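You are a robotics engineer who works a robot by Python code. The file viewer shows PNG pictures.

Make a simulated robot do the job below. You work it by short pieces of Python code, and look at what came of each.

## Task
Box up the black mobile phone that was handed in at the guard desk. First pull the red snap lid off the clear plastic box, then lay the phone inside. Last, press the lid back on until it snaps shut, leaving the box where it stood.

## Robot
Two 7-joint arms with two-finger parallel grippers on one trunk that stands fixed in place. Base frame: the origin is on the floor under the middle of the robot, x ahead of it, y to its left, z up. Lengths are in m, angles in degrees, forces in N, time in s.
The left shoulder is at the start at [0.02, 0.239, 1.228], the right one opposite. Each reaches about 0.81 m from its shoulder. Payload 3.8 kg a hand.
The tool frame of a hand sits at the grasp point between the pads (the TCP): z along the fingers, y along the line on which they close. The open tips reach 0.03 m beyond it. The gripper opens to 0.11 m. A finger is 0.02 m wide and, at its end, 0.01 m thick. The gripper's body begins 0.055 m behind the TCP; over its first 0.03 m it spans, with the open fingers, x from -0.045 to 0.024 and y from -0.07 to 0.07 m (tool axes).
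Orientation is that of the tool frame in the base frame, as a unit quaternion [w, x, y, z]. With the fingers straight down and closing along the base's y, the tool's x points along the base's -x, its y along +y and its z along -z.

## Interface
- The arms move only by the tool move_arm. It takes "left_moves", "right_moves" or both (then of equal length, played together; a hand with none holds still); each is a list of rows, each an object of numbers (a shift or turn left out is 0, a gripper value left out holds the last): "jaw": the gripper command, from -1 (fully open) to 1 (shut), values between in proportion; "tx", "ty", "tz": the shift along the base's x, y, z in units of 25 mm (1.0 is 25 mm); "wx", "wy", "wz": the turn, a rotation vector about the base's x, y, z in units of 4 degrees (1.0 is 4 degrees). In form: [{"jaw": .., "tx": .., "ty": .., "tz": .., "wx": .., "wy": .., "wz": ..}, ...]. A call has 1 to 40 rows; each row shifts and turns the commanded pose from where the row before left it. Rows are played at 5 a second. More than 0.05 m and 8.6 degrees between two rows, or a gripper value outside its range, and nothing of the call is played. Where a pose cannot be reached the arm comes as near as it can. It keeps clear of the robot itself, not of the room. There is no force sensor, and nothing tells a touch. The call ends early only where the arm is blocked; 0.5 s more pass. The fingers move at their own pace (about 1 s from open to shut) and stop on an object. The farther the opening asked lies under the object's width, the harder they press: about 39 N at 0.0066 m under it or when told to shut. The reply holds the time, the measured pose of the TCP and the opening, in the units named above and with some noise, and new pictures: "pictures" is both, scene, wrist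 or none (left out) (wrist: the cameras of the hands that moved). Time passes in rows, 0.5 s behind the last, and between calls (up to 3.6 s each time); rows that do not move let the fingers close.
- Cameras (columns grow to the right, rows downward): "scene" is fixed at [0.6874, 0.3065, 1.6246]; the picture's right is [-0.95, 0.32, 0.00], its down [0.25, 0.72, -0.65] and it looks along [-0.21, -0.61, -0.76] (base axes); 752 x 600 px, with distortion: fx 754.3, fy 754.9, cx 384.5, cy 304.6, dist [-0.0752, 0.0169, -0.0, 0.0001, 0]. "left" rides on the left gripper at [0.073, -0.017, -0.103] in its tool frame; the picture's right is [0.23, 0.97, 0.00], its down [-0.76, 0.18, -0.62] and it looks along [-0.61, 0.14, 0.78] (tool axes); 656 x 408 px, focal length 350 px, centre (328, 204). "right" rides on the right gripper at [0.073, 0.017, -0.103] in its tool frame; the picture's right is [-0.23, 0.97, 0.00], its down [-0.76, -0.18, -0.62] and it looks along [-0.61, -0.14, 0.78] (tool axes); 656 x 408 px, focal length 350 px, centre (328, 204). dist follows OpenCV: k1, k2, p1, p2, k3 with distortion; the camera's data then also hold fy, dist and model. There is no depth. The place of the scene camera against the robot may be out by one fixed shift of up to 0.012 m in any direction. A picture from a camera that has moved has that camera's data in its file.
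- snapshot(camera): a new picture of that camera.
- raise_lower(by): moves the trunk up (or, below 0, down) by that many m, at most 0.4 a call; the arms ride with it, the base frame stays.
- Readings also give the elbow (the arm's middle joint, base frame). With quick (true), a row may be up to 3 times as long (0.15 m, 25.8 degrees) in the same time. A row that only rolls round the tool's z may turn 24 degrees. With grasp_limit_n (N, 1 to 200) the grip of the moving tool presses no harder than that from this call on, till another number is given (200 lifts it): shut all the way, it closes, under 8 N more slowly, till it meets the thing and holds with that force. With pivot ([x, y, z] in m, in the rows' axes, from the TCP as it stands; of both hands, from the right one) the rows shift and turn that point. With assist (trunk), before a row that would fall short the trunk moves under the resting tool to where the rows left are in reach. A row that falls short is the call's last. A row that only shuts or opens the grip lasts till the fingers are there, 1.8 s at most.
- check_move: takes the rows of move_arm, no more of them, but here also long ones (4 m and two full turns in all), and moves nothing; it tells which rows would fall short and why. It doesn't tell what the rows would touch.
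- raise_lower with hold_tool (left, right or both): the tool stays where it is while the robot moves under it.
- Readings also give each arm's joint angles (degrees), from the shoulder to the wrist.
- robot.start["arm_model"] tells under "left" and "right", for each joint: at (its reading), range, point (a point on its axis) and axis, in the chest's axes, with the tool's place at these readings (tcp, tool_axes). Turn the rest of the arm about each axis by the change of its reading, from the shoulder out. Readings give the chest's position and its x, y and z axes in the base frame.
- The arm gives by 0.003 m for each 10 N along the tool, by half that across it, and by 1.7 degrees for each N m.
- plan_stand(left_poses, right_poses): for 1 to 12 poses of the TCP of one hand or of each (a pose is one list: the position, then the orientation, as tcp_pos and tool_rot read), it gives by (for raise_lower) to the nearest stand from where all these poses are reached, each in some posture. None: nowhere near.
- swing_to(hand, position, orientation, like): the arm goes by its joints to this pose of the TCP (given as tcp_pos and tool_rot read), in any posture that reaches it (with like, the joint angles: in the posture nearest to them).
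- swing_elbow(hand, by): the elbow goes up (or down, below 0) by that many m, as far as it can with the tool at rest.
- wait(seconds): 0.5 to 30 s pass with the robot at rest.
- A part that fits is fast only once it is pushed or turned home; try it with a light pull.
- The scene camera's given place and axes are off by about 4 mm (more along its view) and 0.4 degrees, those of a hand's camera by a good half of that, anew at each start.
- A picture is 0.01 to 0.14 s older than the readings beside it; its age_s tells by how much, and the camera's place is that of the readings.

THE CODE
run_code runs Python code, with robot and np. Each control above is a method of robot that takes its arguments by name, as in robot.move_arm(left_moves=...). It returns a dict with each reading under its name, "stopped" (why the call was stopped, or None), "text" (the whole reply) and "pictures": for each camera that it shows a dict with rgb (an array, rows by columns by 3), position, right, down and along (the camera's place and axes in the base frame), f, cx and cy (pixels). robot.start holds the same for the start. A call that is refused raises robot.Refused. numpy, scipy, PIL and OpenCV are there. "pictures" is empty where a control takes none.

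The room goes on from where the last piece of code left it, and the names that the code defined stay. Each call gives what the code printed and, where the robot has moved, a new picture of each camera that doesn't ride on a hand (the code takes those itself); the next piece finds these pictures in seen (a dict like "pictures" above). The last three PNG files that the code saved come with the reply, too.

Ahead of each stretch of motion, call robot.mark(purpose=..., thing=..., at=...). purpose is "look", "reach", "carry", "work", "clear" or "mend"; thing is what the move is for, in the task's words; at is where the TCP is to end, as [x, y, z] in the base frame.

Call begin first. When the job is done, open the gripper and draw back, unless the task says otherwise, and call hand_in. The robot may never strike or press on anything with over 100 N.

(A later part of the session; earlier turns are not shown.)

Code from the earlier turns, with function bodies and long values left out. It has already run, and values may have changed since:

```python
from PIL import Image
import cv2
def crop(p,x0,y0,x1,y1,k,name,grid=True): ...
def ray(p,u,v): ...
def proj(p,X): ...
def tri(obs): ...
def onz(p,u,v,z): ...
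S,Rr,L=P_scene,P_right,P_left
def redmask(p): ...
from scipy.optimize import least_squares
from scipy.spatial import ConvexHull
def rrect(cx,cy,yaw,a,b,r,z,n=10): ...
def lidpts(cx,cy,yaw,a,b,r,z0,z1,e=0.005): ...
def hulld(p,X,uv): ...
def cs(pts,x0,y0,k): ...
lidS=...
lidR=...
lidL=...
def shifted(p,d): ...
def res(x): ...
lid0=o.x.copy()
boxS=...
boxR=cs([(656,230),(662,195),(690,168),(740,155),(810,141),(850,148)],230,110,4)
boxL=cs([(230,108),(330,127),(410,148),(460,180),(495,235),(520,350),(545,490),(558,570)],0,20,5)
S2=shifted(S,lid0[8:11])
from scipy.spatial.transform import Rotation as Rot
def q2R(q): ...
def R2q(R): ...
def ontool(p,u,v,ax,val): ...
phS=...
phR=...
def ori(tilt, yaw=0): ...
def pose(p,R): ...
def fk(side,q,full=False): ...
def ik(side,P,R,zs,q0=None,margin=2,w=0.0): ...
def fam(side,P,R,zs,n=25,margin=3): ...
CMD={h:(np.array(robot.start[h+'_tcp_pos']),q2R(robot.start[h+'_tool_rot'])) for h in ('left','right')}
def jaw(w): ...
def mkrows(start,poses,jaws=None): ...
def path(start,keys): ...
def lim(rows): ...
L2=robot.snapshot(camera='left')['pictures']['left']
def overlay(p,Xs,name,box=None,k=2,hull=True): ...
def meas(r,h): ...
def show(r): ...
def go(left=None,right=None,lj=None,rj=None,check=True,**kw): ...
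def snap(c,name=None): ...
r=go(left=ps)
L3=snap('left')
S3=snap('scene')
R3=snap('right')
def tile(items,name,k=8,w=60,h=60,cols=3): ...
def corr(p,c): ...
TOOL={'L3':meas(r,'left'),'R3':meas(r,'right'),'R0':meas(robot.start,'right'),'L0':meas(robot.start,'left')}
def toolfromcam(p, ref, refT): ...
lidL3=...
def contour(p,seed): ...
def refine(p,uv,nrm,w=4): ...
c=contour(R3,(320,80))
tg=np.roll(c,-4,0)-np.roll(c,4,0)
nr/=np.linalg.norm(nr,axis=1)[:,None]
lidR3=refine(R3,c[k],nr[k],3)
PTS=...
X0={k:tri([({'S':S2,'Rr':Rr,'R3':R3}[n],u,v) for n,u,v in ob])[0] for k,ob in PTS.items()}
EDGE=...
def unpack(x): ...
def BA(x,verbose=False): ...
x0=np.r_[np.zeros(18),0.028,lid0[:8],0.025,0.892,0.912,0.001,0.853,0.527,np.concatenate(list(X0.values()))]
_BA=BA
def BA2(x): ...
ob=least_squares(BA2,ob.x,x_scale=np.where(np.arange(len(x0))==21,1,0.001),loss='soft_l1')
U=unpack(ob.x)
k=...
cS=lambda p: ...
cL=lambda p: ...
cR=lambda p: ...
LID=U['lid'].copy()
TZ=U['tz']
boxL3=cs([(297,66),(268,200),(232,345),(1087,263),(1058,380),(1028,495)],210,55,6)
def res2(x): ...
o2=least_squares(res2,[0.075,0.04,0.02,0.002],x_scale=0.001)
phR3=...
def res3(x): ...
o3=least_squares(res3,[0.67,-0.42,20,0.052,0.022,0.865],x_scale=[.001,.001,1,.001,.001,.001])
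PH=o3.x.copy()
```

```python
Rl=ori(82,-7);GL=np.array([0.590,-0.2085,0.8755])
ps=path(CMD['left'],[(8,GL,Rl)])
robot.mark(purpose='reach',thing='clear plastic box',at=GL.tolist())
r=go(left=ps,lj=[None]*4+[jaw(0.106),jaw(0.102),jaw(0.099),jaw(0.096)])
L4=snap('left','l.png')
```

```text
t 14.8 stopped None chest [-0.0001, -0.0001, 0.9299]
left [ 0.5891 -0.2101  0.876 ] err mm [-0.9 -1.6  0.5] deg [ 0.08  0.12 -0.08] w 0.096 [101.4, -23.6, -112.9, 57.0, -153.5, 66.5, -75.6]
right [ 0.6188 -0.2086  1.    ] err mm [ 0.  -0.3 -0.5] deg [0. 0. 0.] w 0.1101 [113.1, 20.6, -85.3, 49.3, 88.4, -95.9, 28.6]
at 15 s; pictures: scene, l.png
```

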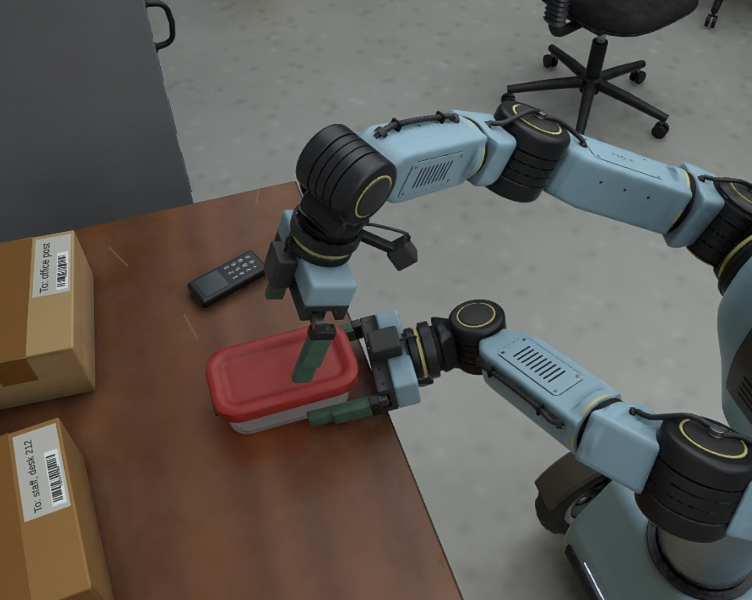

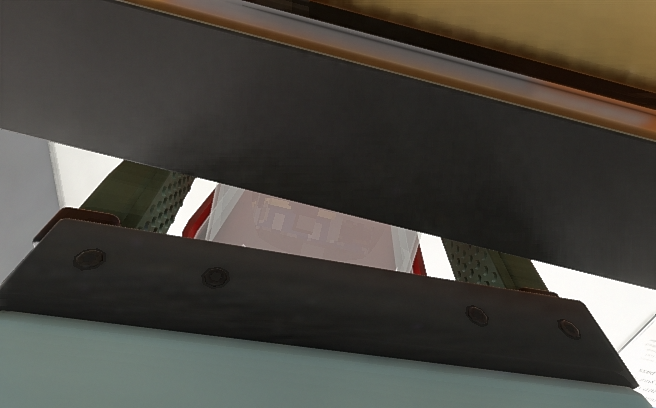

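```python
robot.mark(purpose='work',thing='clear plastic box',at=GL.tolist())
hold=[CMD['left']]*4
r=go(left=hold,lj=[jaw(0.085),jaw(0.076),jaw(0.064),jaw(0.060)],check=False)
R4=snap('right');S4=snap('scene')
overlay(cR(R4),[lidpts(*LID)],'a.png',(150,0,460,220),3)
overlay(cS(S4),[lidpts(*LID)],'b.png',(190,290,430,450),4)
```

```text
t 16.4 stopped None chest [-0.0001, 0.0, 0.9299]
left [ 0.589  -0.2097  0.8759] err mm [-1.  -1.2  0.4] deg [ 0.16  0.12 -0.16] w 0.0807 [101.4, -23.5, -112.9, 57.2, -153.6, 66.5, -75.6]
right [ 0.6188 -0.2085  1.0001] err mm [ 0.  -0.2 -0.4] deg [0. 0. 0.] w 0.1101 [113.1, 20.6, -85.3, 49.3, 88.4, -95.9, 28.6]
at 16 s; pictures: scene, a.png, b.png
```

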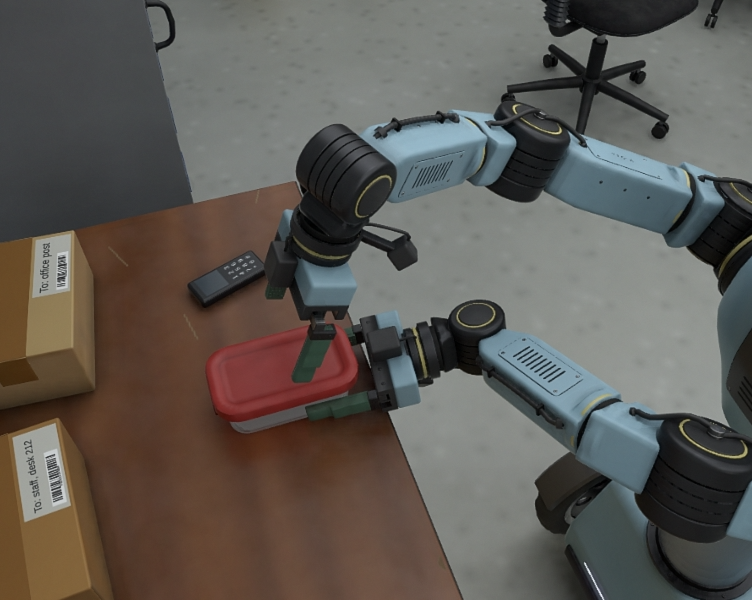

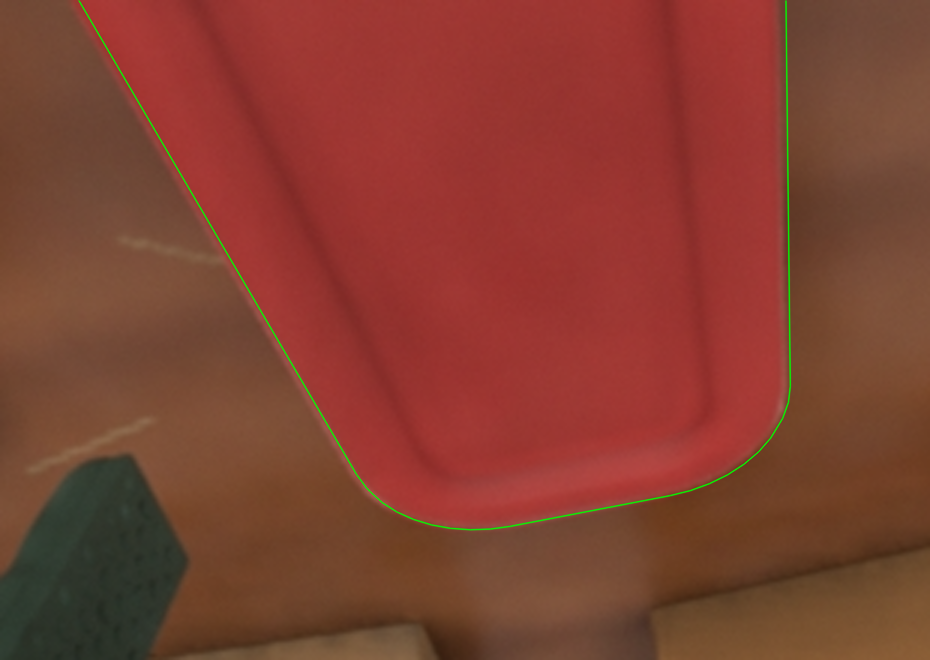

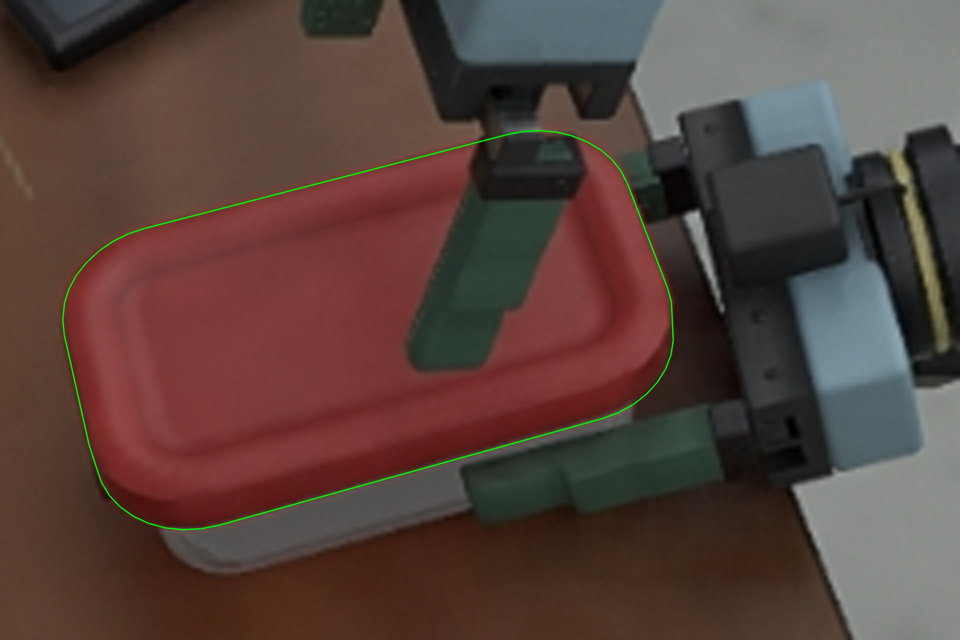

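```python
GR=np.array([0.632,-0.2115,0.9298]);Rr20=ori(20)
ps=path(CMD['right'],[(4,[0.628,-0.2113,0.962],Rr20),(8,GR,Rr20)])
robot.mark(purpose='reach',thing='red snap lid',at=GR.tolist())
r=go(right=ps)
R5=snap('right','r.png');S5=snap('scene')
crop(S5,190,290,430,450,4,'b.png')
```

```text
t 18.3 stopped None chest [-0.0001, 0.0, 0.9299]
left [ 0.5889 -0.2097  0.8759] err mm [-1.1 -1.2  0.4] deg [ 0.16  0.12 -0.16] w 0.0807 [101.4, -23.5, -112.9, 57.2, -153.6, 66.6, -75.6]
right [ 0.6309 -0.2109  0.9291] err mm [-1.1  0.6 -0.7] deg [-0.25  0.42  0.07] w 0.1101 [106.0, 23.8, -85.6, 55.6, 85.4, -90.7, 31.4]
at 18 s; pictures: scene, r.png, b.png
```

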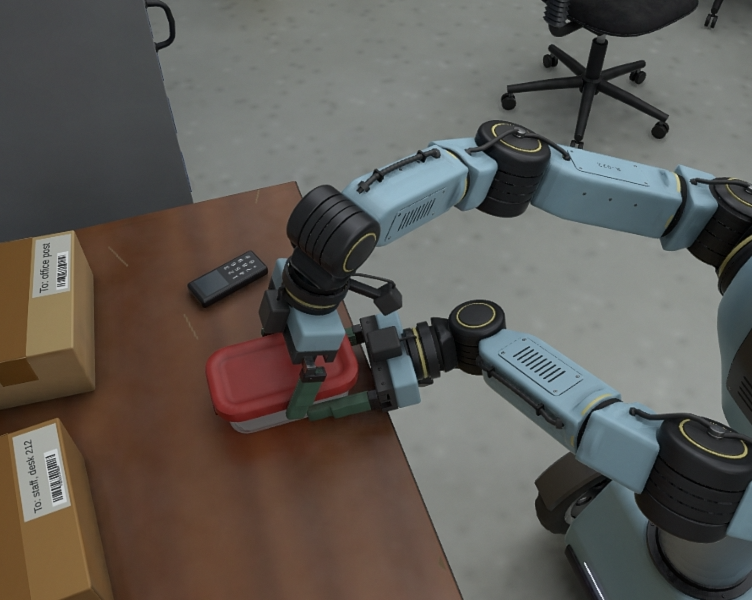

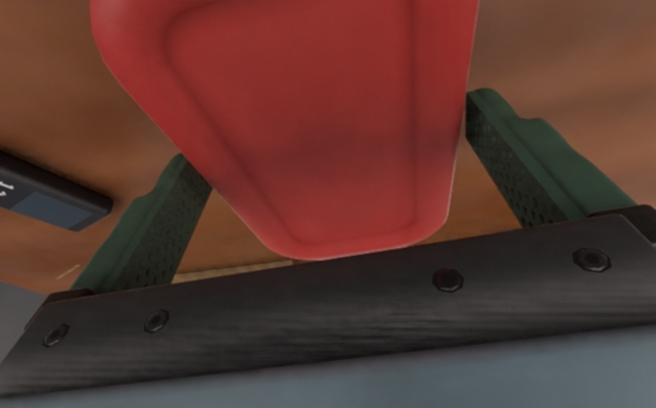

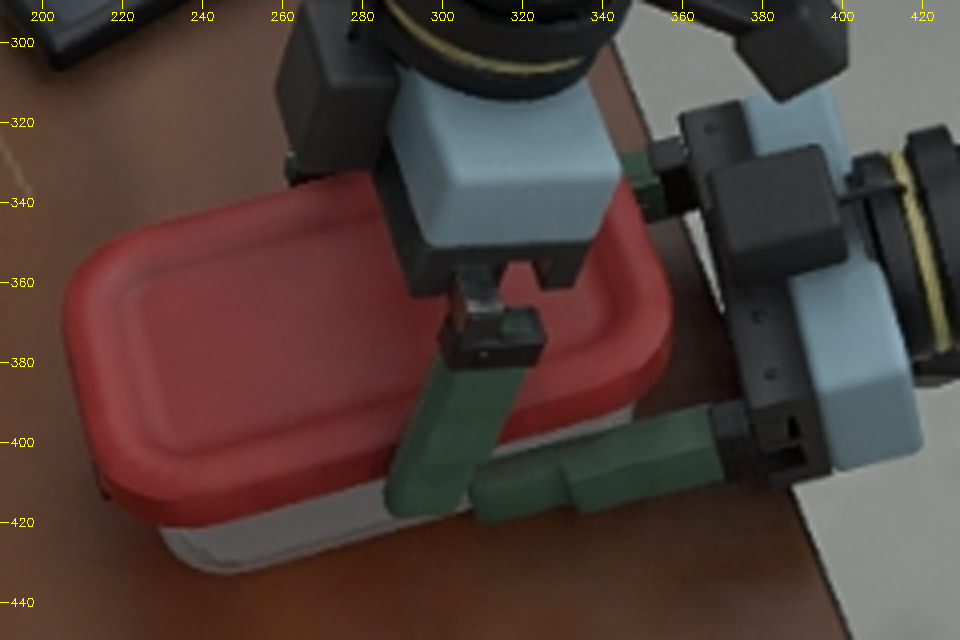

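```python
def edgefit(p,model,x,free,keep=None,w=5,it=3,step=12,scale=None):
    """fit a convex model's outline to colour edges; keep(uv) picks usable outline points"""
    x=np.array(x,float)
    for i in range(it):
        uv=proj(p,model(x));H=uv[ConvexHull(uv).vertices];H=np.vstack([H,H[:1]])
        d=np.r_[0,np.cumsum(np.linalg.norm(np.diff(H,axis=0),axis=1))];t=np.arange(0,d[-1],step)
        g=lambda t:np.c_[np.interp(t%d[-1],d,H[:,0]),np.interp(t%d[-1],d,H[:,1])]
        P=g(t);T=g(t+1)-g(t-1);N=np.c_[T[:,1],-T[:,0]];N/=np.linalg.norm(N,axis=1)[:,None]
        h_,w_=p['rgb'].shape[:2];m=(P[:,0]>8)&(P[:,1]>8)&(P[:,0]<w_-8)&(P[:,1]<h_-8)
        if keep is not None: m&=np.array([bool(keep(a)) for a in P])
        E=refine(p,P[m],N[m],w if i==0 else 3)
        def f(y):
            z=x.copy();z[free]=y;return hulld(p,model(z),E)
        o=least_squares(f,x[free],x_scale=[1 if j==2 else .001 for j in free],loss='soft_l1',f_scale=0.5);x[free]=o.x
    return x,o.fun,E
LM=lambda x:lidpts(*x)
x,f,E=edgefit(cR(R5),LM,LID,[0,1,2],keep=lambda a:a[1]<225 or (a[0]<330),w=6);print(x.round(4),f.std())
x4,f,E=edgefit(cR(R4),LM,LID,[0,1,2]);print(x4.round(4),f.std())
overlay(cR(R5),[lidpts(*x)],'a.png',(60,0,560,290),2)
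```

```text
[ 0.6398 -0.2117 -0.1032  0.0847  0.0488  0.0292  0.9015  0.9185] 0.9768213236173636
[ 0.6399 -0.212   0.1937  0.0847  0.0488  0.0292  0.9015  0.9185] 0.27313483238444686
at 18 s; pictures: a.png
```

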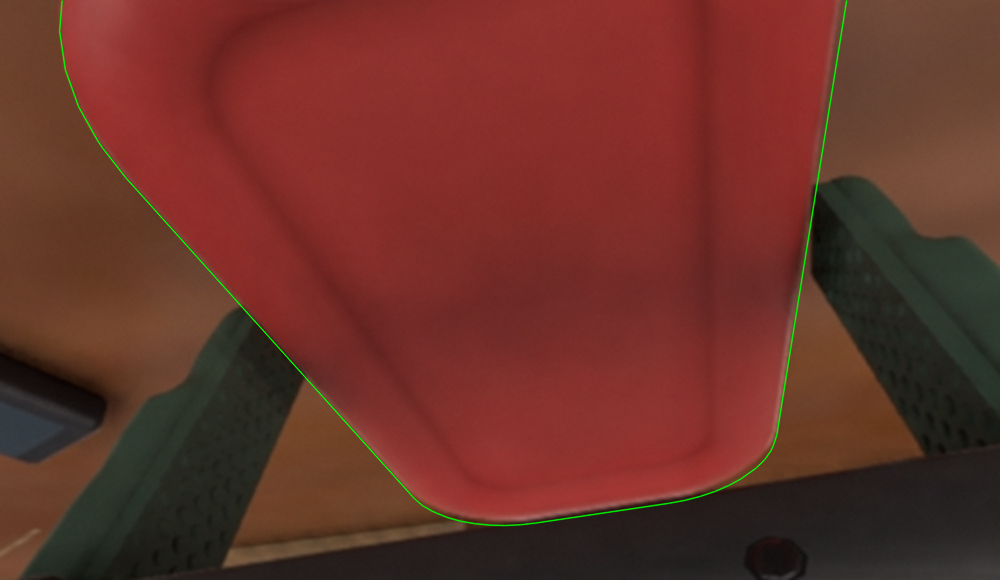

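```python
GR=GR+[0,-0.0007,0]
robot.mark(purpose='work',thing='red snap lid',at=(GR+[0,0,0.022]).tolist())
r=go(right=[(GR,Rr20)]*4,rj=[jaw(0.10),jaw(0.09),jaw(0.08),jaw(0.08)],check=False)
SEAT=meas(r,'right');R6=snap('right');S6=snap('scene');L6=snap('left')
if 0.09<r['right_gripper_width']<0.102:
    ps=[(GR+[0,0,z],Rr20) for z in np.linspace(0.022/7,0.022,7)]
    r=go(right=ps)
    R7=snap('right','r.png');S7=snap('scene');L7=snap('left','l.png')
    crop(S7,190,290,430,450,4,'b.png')
```

```text
t 19.7 stopped None chest [-0.0001, 0.0, 0.9299]
left [ 0.5886 -0.2101  0.8759] err mm [-1.4 -1.6  0.4] deg [ 0.15  0.12 -0.32] w 0.0804 [101.4, -23.4, -112.9, 57.3, -153.6, 66.4, -75.6]
right [ 0.6307 -0.2111  0.9292] err mm [-1.3  1.1 -0.6] deg [-0.17  0.3  -0.38] w 0.097 [106.0, 23.9, -85.5, 55.7, 85.3, -90.7, 31.9]
t 21.5 stopped None chest [-0.0001, 0.0001, 0.9299]
left [ 0.5891 -0.2096  0.8759] err mm [-0.9 -1.1  0.4] deg [ 0.08  0.12 -0.08] w 0.0803 [101.4, -23.5, -112.9, 57.2, -153.6, 66.5, -75.6]
right [ 0.631  -0.2117  0.9509] err mm [-1.   0.5 -0.9] deg [-0.17  0.3  -0.38] w 0.097 [107.9, 22.3, -84.7, 52.2, 85.6, -92.8, 30.0]
at 21 s; pictures: scene, r.png, l.png, b.png
```

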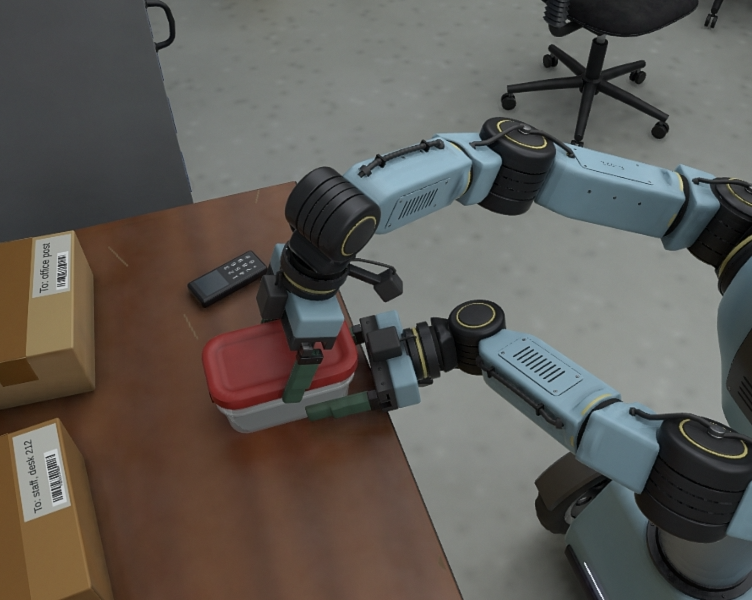

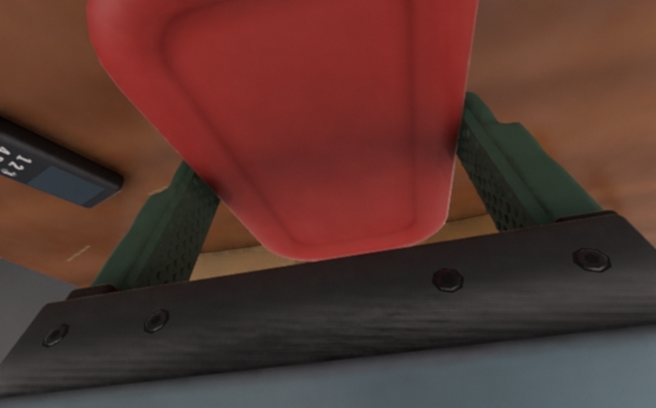

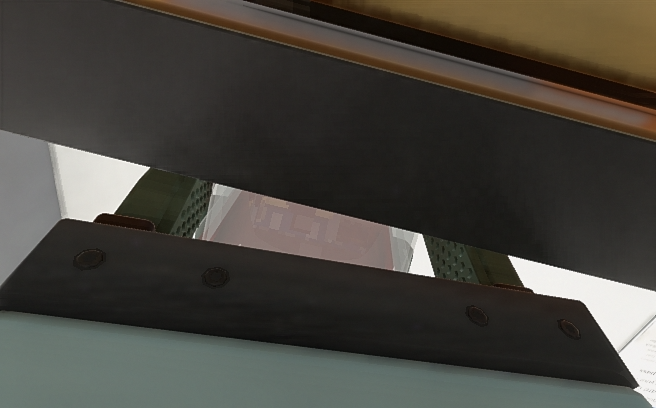

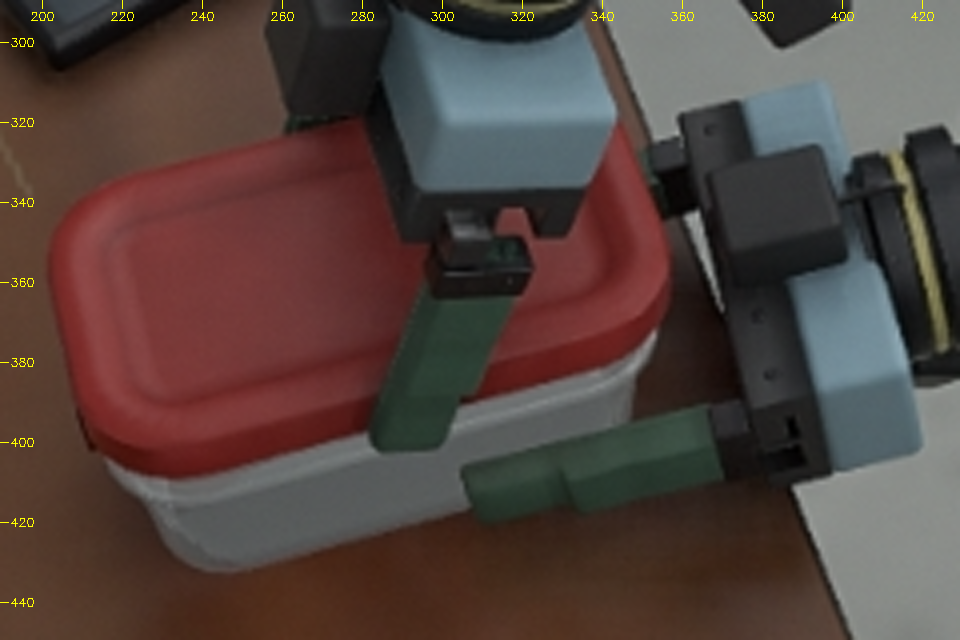

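```python
Rpark=ori(62,-38);Ppark=np.array([0.45,0.0,0.905])
ps=[CMD['left']]*3+path(CMD['left'],[(6,[0.505,-0.197,0.881],Rl),(9,[0.468,-0.155,0.888],ori(79,-13)),(16,Ppark,Rpark)])
robot.mark(purpose='clear',thing='clear plastic box',at=Ppark.tolist())
r=go(left=ps,lj=[jaw(0.104)]*9+[-1]*10)
if r is not None and not r['stopped']:
    L8=snap('left','l.png')
    DOWN=np.array([0.625,-0.075,0.8838])
    ps=path(CMD['right'],[(3,[0.630,-0.200,0.967],Rr20),(9,[0.625,-0.095,0.965],Rr20),(12,[0.625,-0.076,0.93],Rr20),(18,DOWN,Rr20)])
    robot.mark(purpose='carry',thing='red snap lid',at=DOWN.tolist())
    r=go(right=ps)
    R9=snap('right','r.png');S9=snap('scene');L9=snap('left','l2.png')
```

```text
t 26.0 stopped None chest [0.0001, -0.0003, 0.9294]
left [ 0.4495 -0.0023  0.9038] err mm [-0.5 -2.3 -1.2] deg [-0.19  0.03  0.01] w 0.1101 [120.5, 32.6, -109.4, 126.2, -136.4, 45.9, -94.2]
right [ 0.631  -0.2117  0.9505] err mm [-1.   0.5 -1.3] deg [-0.17  0.3  -0.38] w 0.097 [107.9, 22.2, -84.7, 52.1, 85.6, -92.8, 30.0]
t 29.8 stopped None chest [-0.0003, -0.0001, 0.9292]
left [ 0.4493 -0.0024  0.9037] err mm [-0.7 -2.4 -1.3] deg [-0.19  0.03  0.01] w 0.1101 [120.5, 32.5, -109.4, 126.2, -136.4, 46.0, -94.2]
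right [ 0.6246 -0.0764  0.8883] err mm [-0.4 -1.4  4.5] deg [-0.17  0.3  -0.38] w 0.097 [103.3, 8.9, -87.8, 52.8, 84.0, -87.3, 44.2]
at 30 s; pictures: scene, l.png, r.png, l2.png
```

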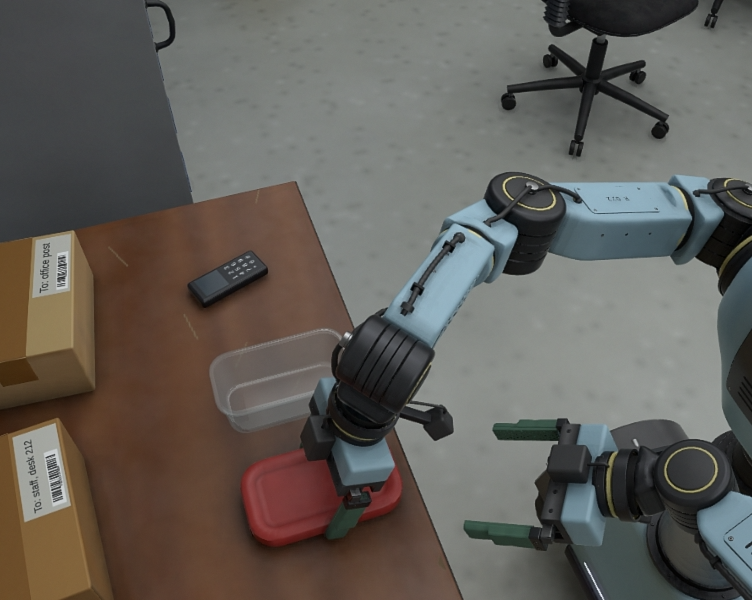

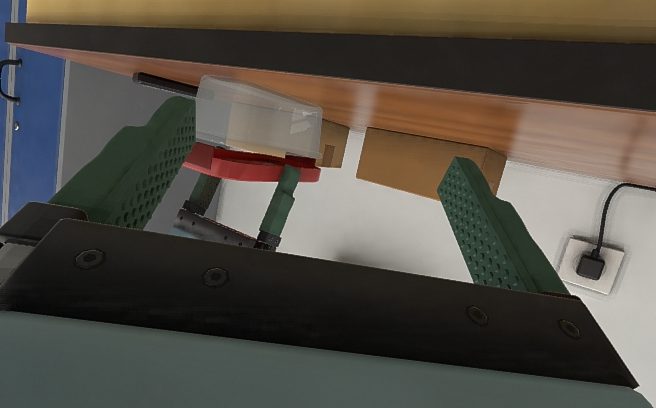

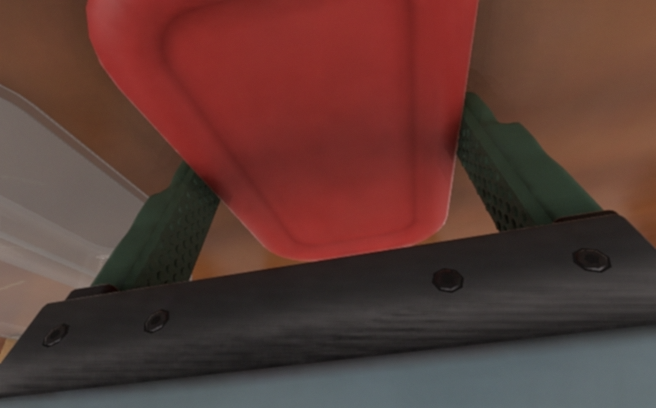

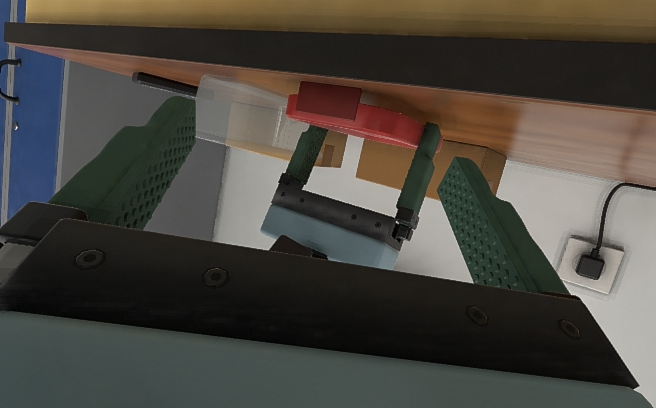

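```python
LIDSET=meas(r,'right')
Rph=ori(25,PH[2]);uph=np.array([np.cos(np.radians(PH[2])),np.sin(np.radians(PH[2])),0])
tipc=np.array([PH[0],PH[1],0.8575])-0.005*uph
GP=tipc-0.03*Rph.apply([0,0,1]);prePH=GP-0.045*Rph.apply([0,0,1]);print(GP,prePH)
rel=np.array([0.625,-0.0755,0.8885])
robot.mark(purpose='clear',thing='red snap lid',at=[0.622,-0.08,0.96])
r=go(right=[(rel,Rr20)]*3,rj=[None,-1,-1],check=False)
print(r['right_gripper_width'])
S10=snap('scene');R10=snap('right')
if r['right_gripper_width']>0.106:
    ps=path(CMD['right'],[(4,[0.620,-0.078,0.945],Rr20),(7,[0.617,-0.135,0.972],ori(21,3)),(14,[0.620,-0.36,0.968],ori(24,17)),(19,prePH,Rph)])
    robot.mark(purpose='reach',thing='black mobile phone',at=GP.tolist())
    r=go(right=ps,rj=[None]*8+[jaw(0.07)]*11)
    R11=snap('right','r.png');S11=snap('scene');L11=snap('left','l.png')
    crop(S11,195,310,375,450,6,'b.png')
```

```text
[ 0.65418937 -0.42770217  0.88468923] [ 0.63639093 -0.43440239  0.92547308]
t 30.6 stopped None chest [0.0, -0.0002, 0.929]
left [ 0.4494 -0.0026  0.9037] err mm [-0.6 -2.6 -1.3] deg [-0.08  0.16 -0.07] w 0.1101 [120.6, 32.5, -109.4, 126.2, -136.3, 46.0, -94.2]
right [ 0.6245 -0.0764  0.8882] err mm [-0.5 -0.9 -0.3] deg [-0.17  0.3  -0.38] w 0.1098 [103.3, 8.9, -87.7, 52.9, 83.9, -87.4, 44.3]
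0.1098
t 34.8 stopped None chest [0.0006, -0.0006, 0.928]
left [ 0.4496 -0.0024  0.9037] err mm [-0.4 -2.4 -1.3] deg [-0.08  0.16 -0.07] w 0.1101 [120.6, 32.5, -109.4, 126.2, -136.2, 46.0, -94.3]
right [ 0.6356 -0.4342  0.924 ] err mm [-0.8  0.2 -1.5] deg [-0.17  0.34 -0.48] w 0.0698 [103.4, 37.5, -77.2, 34.1, 88.4, -88.0, -22.9]
at 35 s; pictures: scene, r.png, l.png, b.png
```

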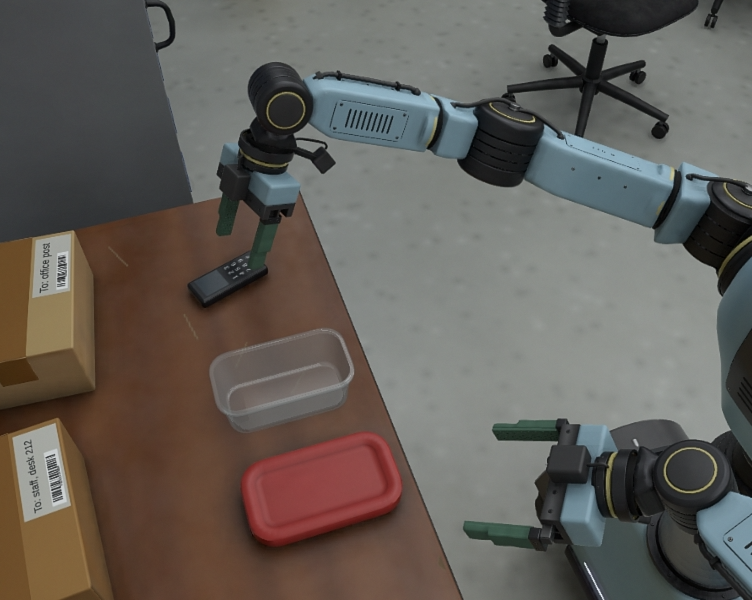

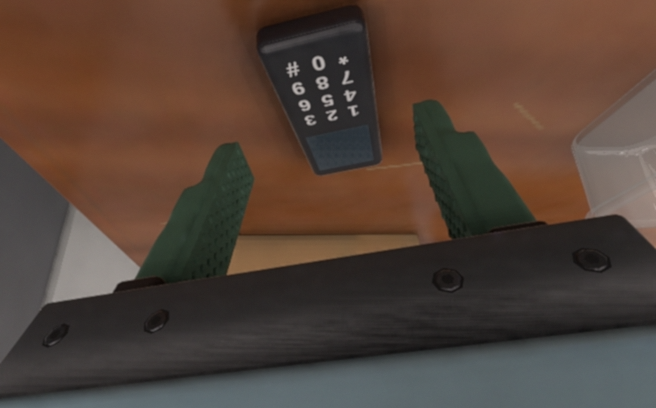

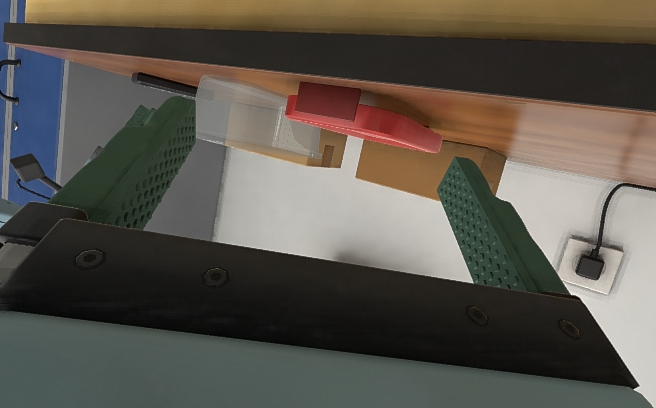

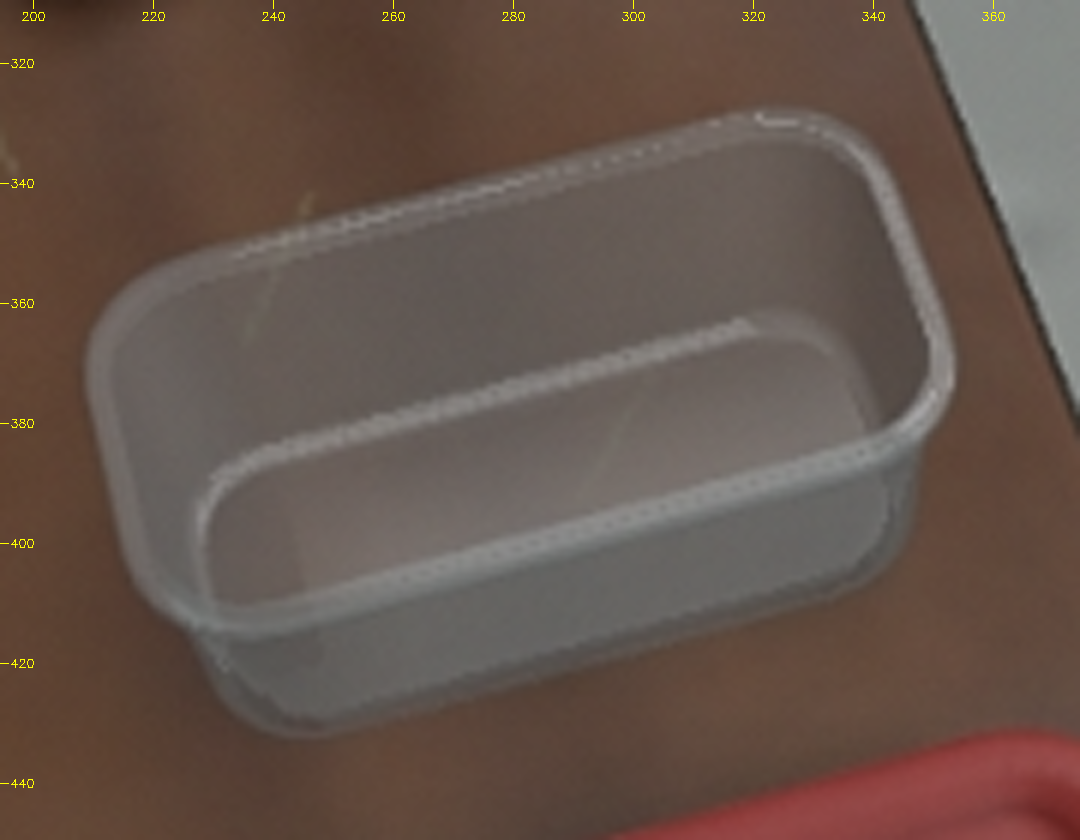

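```python
PM=lambda x:lidpts(x[0],x[1],x[2],x[3],x[4],0.005,x[6],x[5],e=0.003)
x,f,E=edgefit(cR(R11),PM,np.r_[PH,0.8515],[0,1,2,3,4],w=6,step=8);print('phone',x.round(4),f.std());PH2=x
overlay(cR(R11),[PM(x)],'a.png',(220,0,420,200),4)
rimO=cs([(86,375),(105,315),(160,268),(250,239),(450,185),(650,131),(770,107),(840,122),(885,165),(925,265),(953,345),(950,395),(925,430),(860,465),(700,511),(500,568),(300,626),(230,637),(170,617),(130,570),(100,460)],195,310,6)
rimI=cs([(112,380),(130,330),(180,290),(260,266),(450,213),(650,161),(770,140),(830,152),(870,195),(905,280),(930,355),(915,405),(860,437),(700,482),(500,540),(300,597),(235,607),(180,590),(150,555),(125,460)],195,310,6)
def fr(x,pts,z): return hulld(cS(S11),rrect(*x,z),pts)
for z in (0.910,0.914):
  for nm,pts in (('outer',rimO),('inner',rimI)):
    o=least_squares(fr,[0.64,-0.211,0,0.08,0.044,0.025],args=(pts,z),x_scale=[.001,.001,1,.001,.001,.001]);print(z,nm,o.x.round(4),o.fun.std().round(2))
fl=cs([(195,540),(205,490),(245,456),(450,398),(740,318),(800,312),(845,340),(880,430),(890,520),(860,562),(800,588),(600,645),(350,714),(290,716),(240,685)],195,310,6)
o=least_squares(fr,[0.64,-0.211,0,0.07,0.034,0.02],args=(fl,0.854),x_scale=[.001,.001,1,.001,.001,.001]);print('floor',o.x.round(4),o.fun.round(1))
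crop(L11,180,60,340,170,7,'c.png')
```

```text
phone [ 0.6717 -0.4212 19.9223  0.0517  0.0223  0.8636  0.8515] 0.4926386439277085
0.91 outer [ 0.6406 -0.211   0.5938  0.0808  0.0451  0.0252] 0.22
0.91 inner [ 0.6408 -0.2103  0.2412  0.0762  0.0384  0.0212] 0.39
0.914 outer [ 0.6409 -0.2082  0.5938  0.0803  0.0449  0.0251] 0.22
0.914 inner [ 0.6411 -0.2075  0.2412  0.0758  0.0382  0.0211] 0.39
floor [ 0.6401 -0.2133  0.3048  0.0696  0.0339  0.0205] [ 0.1  0.4 -0.1 -0.6 -0.4  0.8  0.5 -0.2 -0.7 -0.1  0.4  0.4  0.  -0.1
 -0.4]
at 35 s; pictures: a.png, c.png
```

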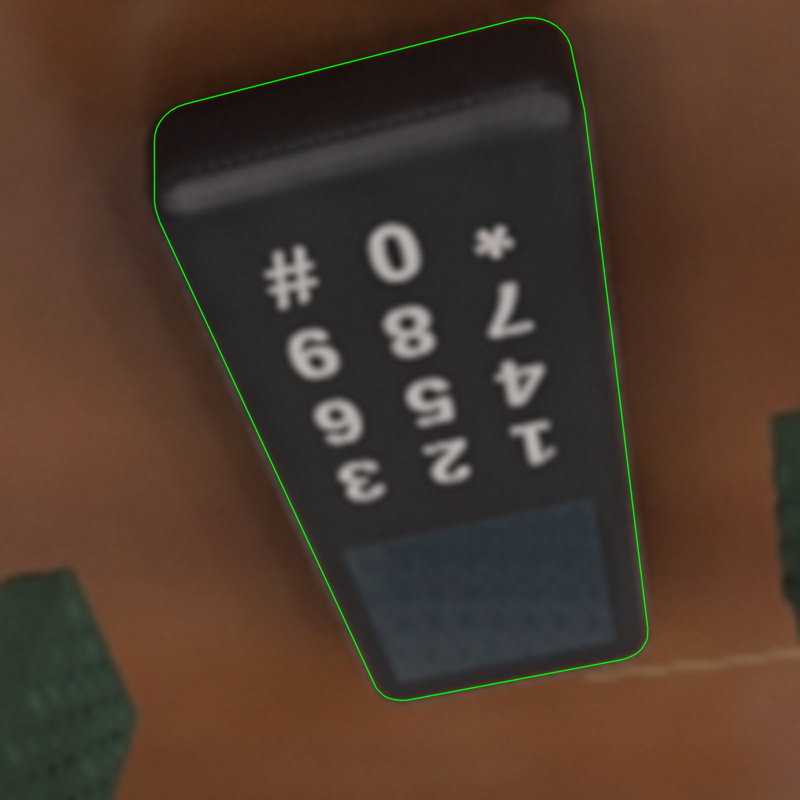

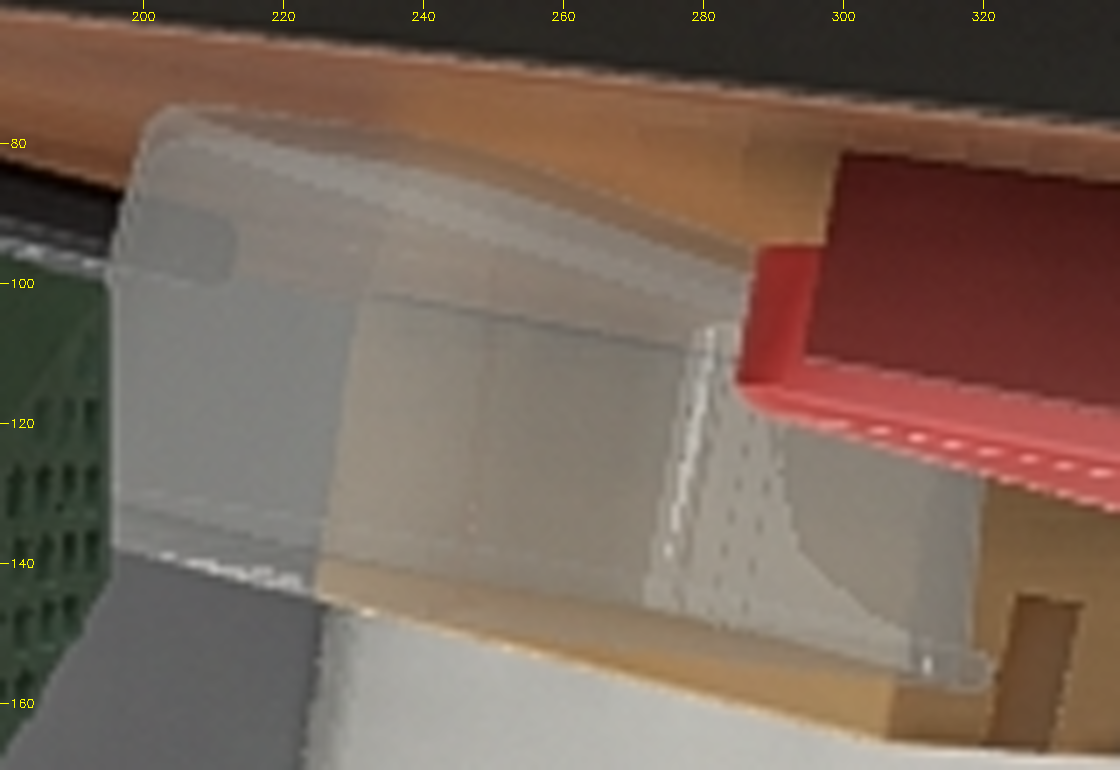

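```python
Rph=ori(25,20.4);uph=np.array([np.cos(np.radians(20)),np.sin(np.radians(20)),0])
tipc=np.array([0.6715,-0.4213,0.8583])-0.004*uph
GP=tipc-0.03*Rph.apply([0,0,1]);print(GP)
robot.mark(purpose='reach',thing='black mobile phone',at=GP.tolist())
ps=path(CMD['right'],[(6,GP,Rph)])
r=go(right=ps,rj=[None,None,jaw(0.066),jaw(0.062),jaw(0.060),jaw(0.060)])
if r is not None and not r['stopped'] and abs(r['right_tcp_pos'][2]-GP[2])<0.003:
    r=go(right=[(GP,Rph)],rj=[1],check=False,grasp_limit_n=22)
    PHG=meas(r,'right');R12=snap('right','r.png');S12=snap('scene');crop(S12,170,200,310,320,6,'b.png')
```

```text
[ 0.65585785 -0.42708747  0.88548923]
t 36.6 stopped None chest [0.0005, -0.0007, 0.928]
left [ 0.4495 -0.0024  0.9037] err mm [-0.5 -2.4 -1.3] deg [-0.08  0.16 -0.07] w 0.1101 [120.6, 32.6, -109.4, 126.2, -136.2, 46.0, -94.3]
right [ 0.6558 -0.4274  0.8853] err mm [-0.1 -0.3 -0.2] deg [-0.17  0.09 -0.02] w 0.0604 [99.3, 34.8, -76.3, 30.2, 87.7, -83.5, -24.9]
t 37.9 stopped None chest [0.0005, -0.0006, 0.928]
left [ 0.4495 -0.0024  0.9036] err mm [-0.5 -2.4 -1.4] deg [-0.08  0.16 -0.07] w 0.1101 [120.6, 32.6, -109.4, 126.2, -136.2, 46.0, -94.3]
right [ 0.6559 -0.4273  0.8857] err mm [ 0.  -0.2  0.2] deg [-0.17  0.09 -0.02] w 0.0454 [99.3, 34.8, -76.3, 30.1, 87.7, -83.5, -25.0]
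at 38 s; pictures: scene, r.png, b.png
```

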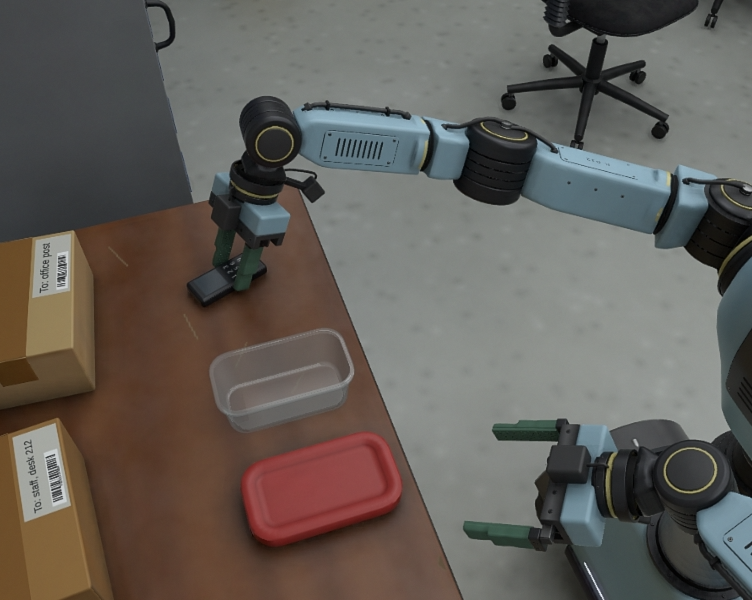

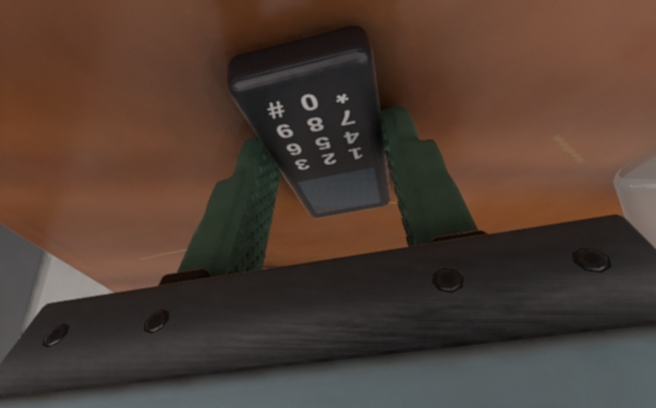

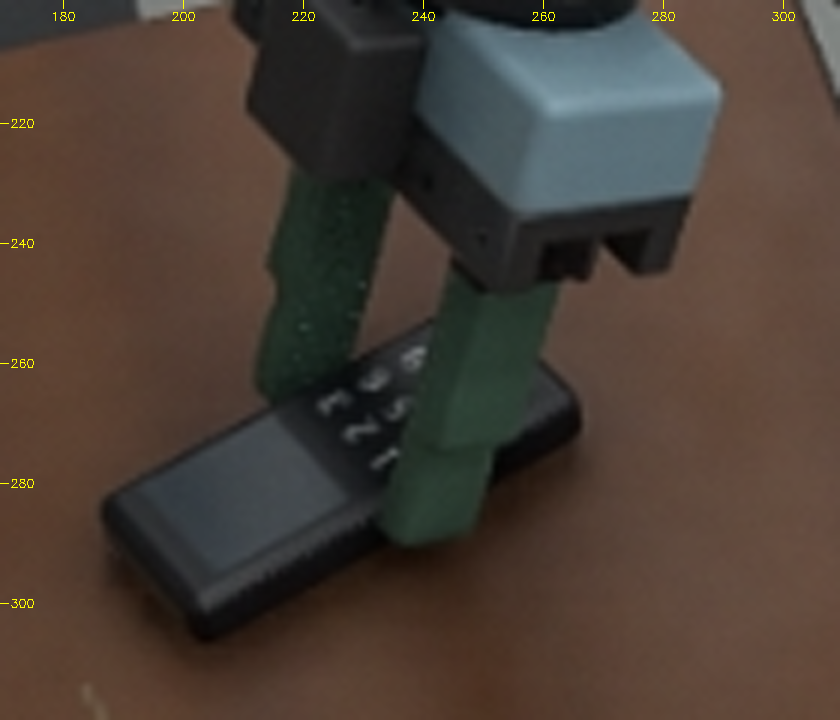

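```python
Rb=ori(25,0.6);over=np.array([0.6245,-0.2115,0.948])
ps=path(CMD['right'],[(4,[0.642,-0.415,0.935],ori(25,19)),(9,[0.628,-0.315,0.968],ori(25,9)),(14,[0.6245,-0.218,0.966],ori(25,1)),(17,over,Rb)])
robot.mark(purpose='carry',thing='black mobile phone',at=[0.6245,-0.2115,0.894])
r=go(right=ps)
R13=snap('right','r.png');S13=snap('scene');L13=snap('left')
crop(S13,195,280,395,450,5,'b.png');crop(L13,170,60,350,230,6,'c.png')
```

```text
t 41.8 stopped None chest [-0.0007, -0.0004, 0.9297]
left [ 0.4496 -0.0024  0.9037] err mm [-0.4 -2.4 -1.3] deg [-0.08  0.16 -0.07] w 0.1101 [120.5, 32.5, -109.4, 126.2, -136.4, 46.0, -94.2]
right [ 0.6225 -0.2098  0.9476] err mm [-2.   1.7 -0.4] deg [-0.01  0.4  -0.02] w 0.0453 [106.9, 27.5, -83.7, 63.5, 82.9, -89.2, 35.0]
at 42 s; pictures: scene, r.png, b.png, c.png
```

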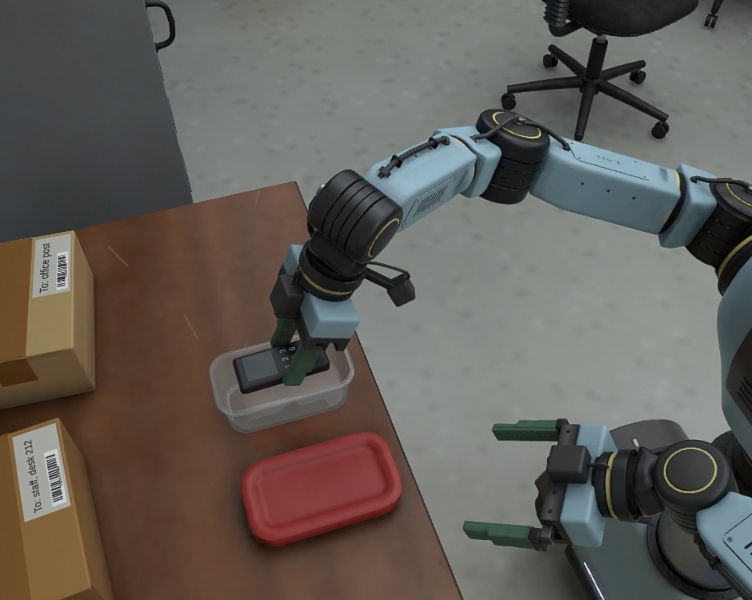

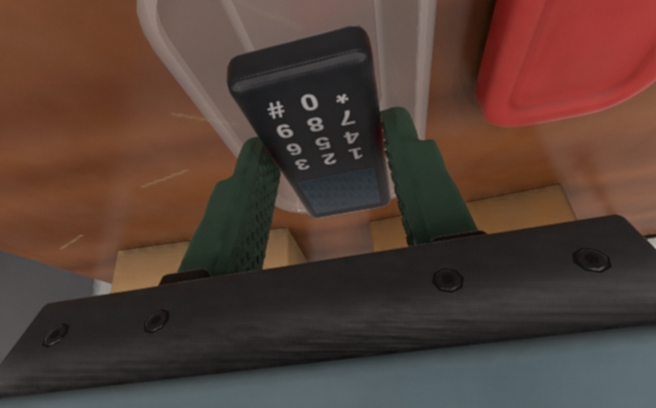

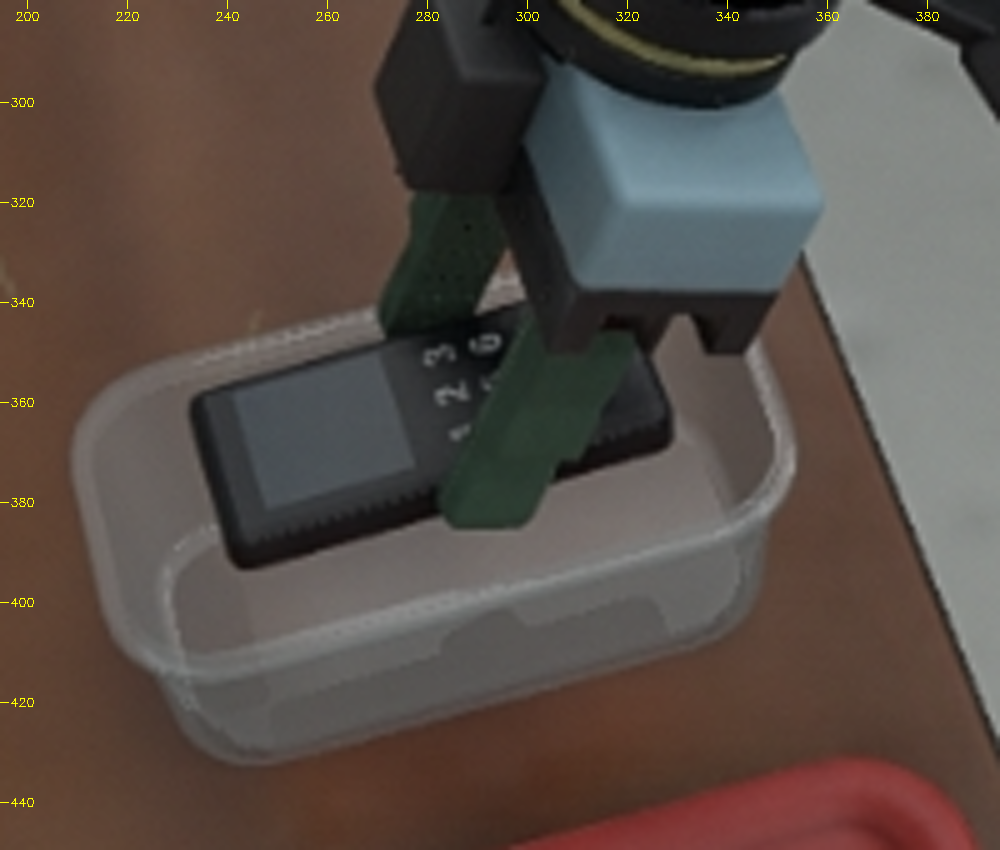

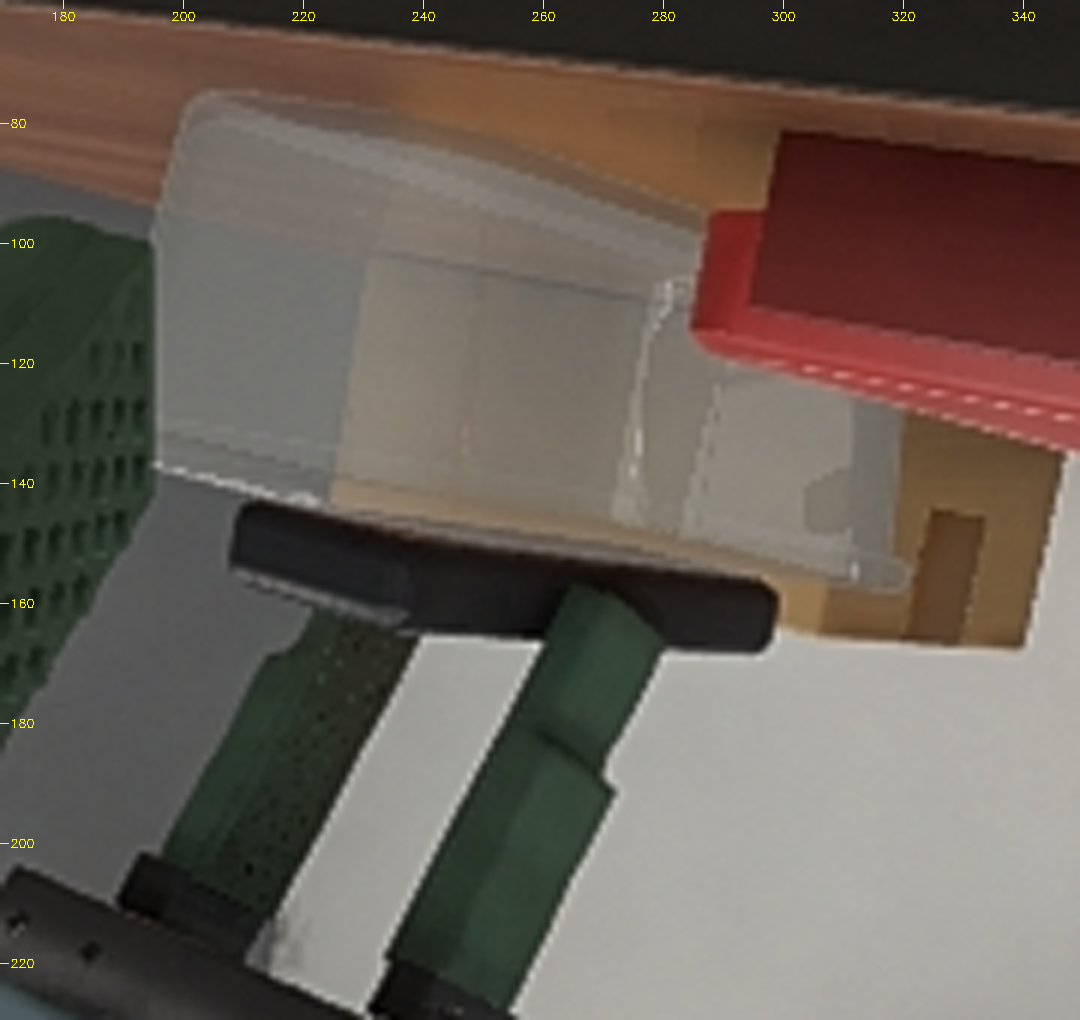

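```python
R13=snap('right')
print(toolfromcam(R13,Rr,TOOL['R0'])[0])
def ctr(p,box,name,k=3,g=2.2):
    q=dict(p);a=p['rgb'].astype(float);x0,y0,x1,y1=box;m=a[y0:y1,x0:x1].mean((0,1));q['rgb']=np.clip((a-m)*g+128,0,255).astype(np.uint8);crop(q,*box,k,name);return q
q=ctr(R13,(120,0,460,230),'a.png',4)
RM=lambda x:np.vstack([rrect(x[0],x[1],x[2],x[3],x[4],x[5],z) for z in (0.908,0.911)])
x,f,E=edgefit(cR(R13),RM,[0.6406,-0.2115,0.5,0.0805,0.0445,0.025],[0,1,2,4],keep=lambda a:(a[0]<238 and a[1]<150) or (a[0]>418 and a[1]<135) or (276<a[0]<308 and a[1]>195),w=7,step=6);print(x.round(4),f.std());BX=x
overlay(cR(q),[RM(x),rrect(x[0],x[1],x[2],x[3]-.005,x[4]-.005,0.02,0.911)],'b.png',(120,0,460,230),4)
```

```text
[ 0.62306039 -0.21136734  0.94770644]
[ 0.64   -0.2122 -0.0523  0.0805  0.044   0.025 ] 0.4885543297977084
at 42 s; pictures: a.png, b.png
```

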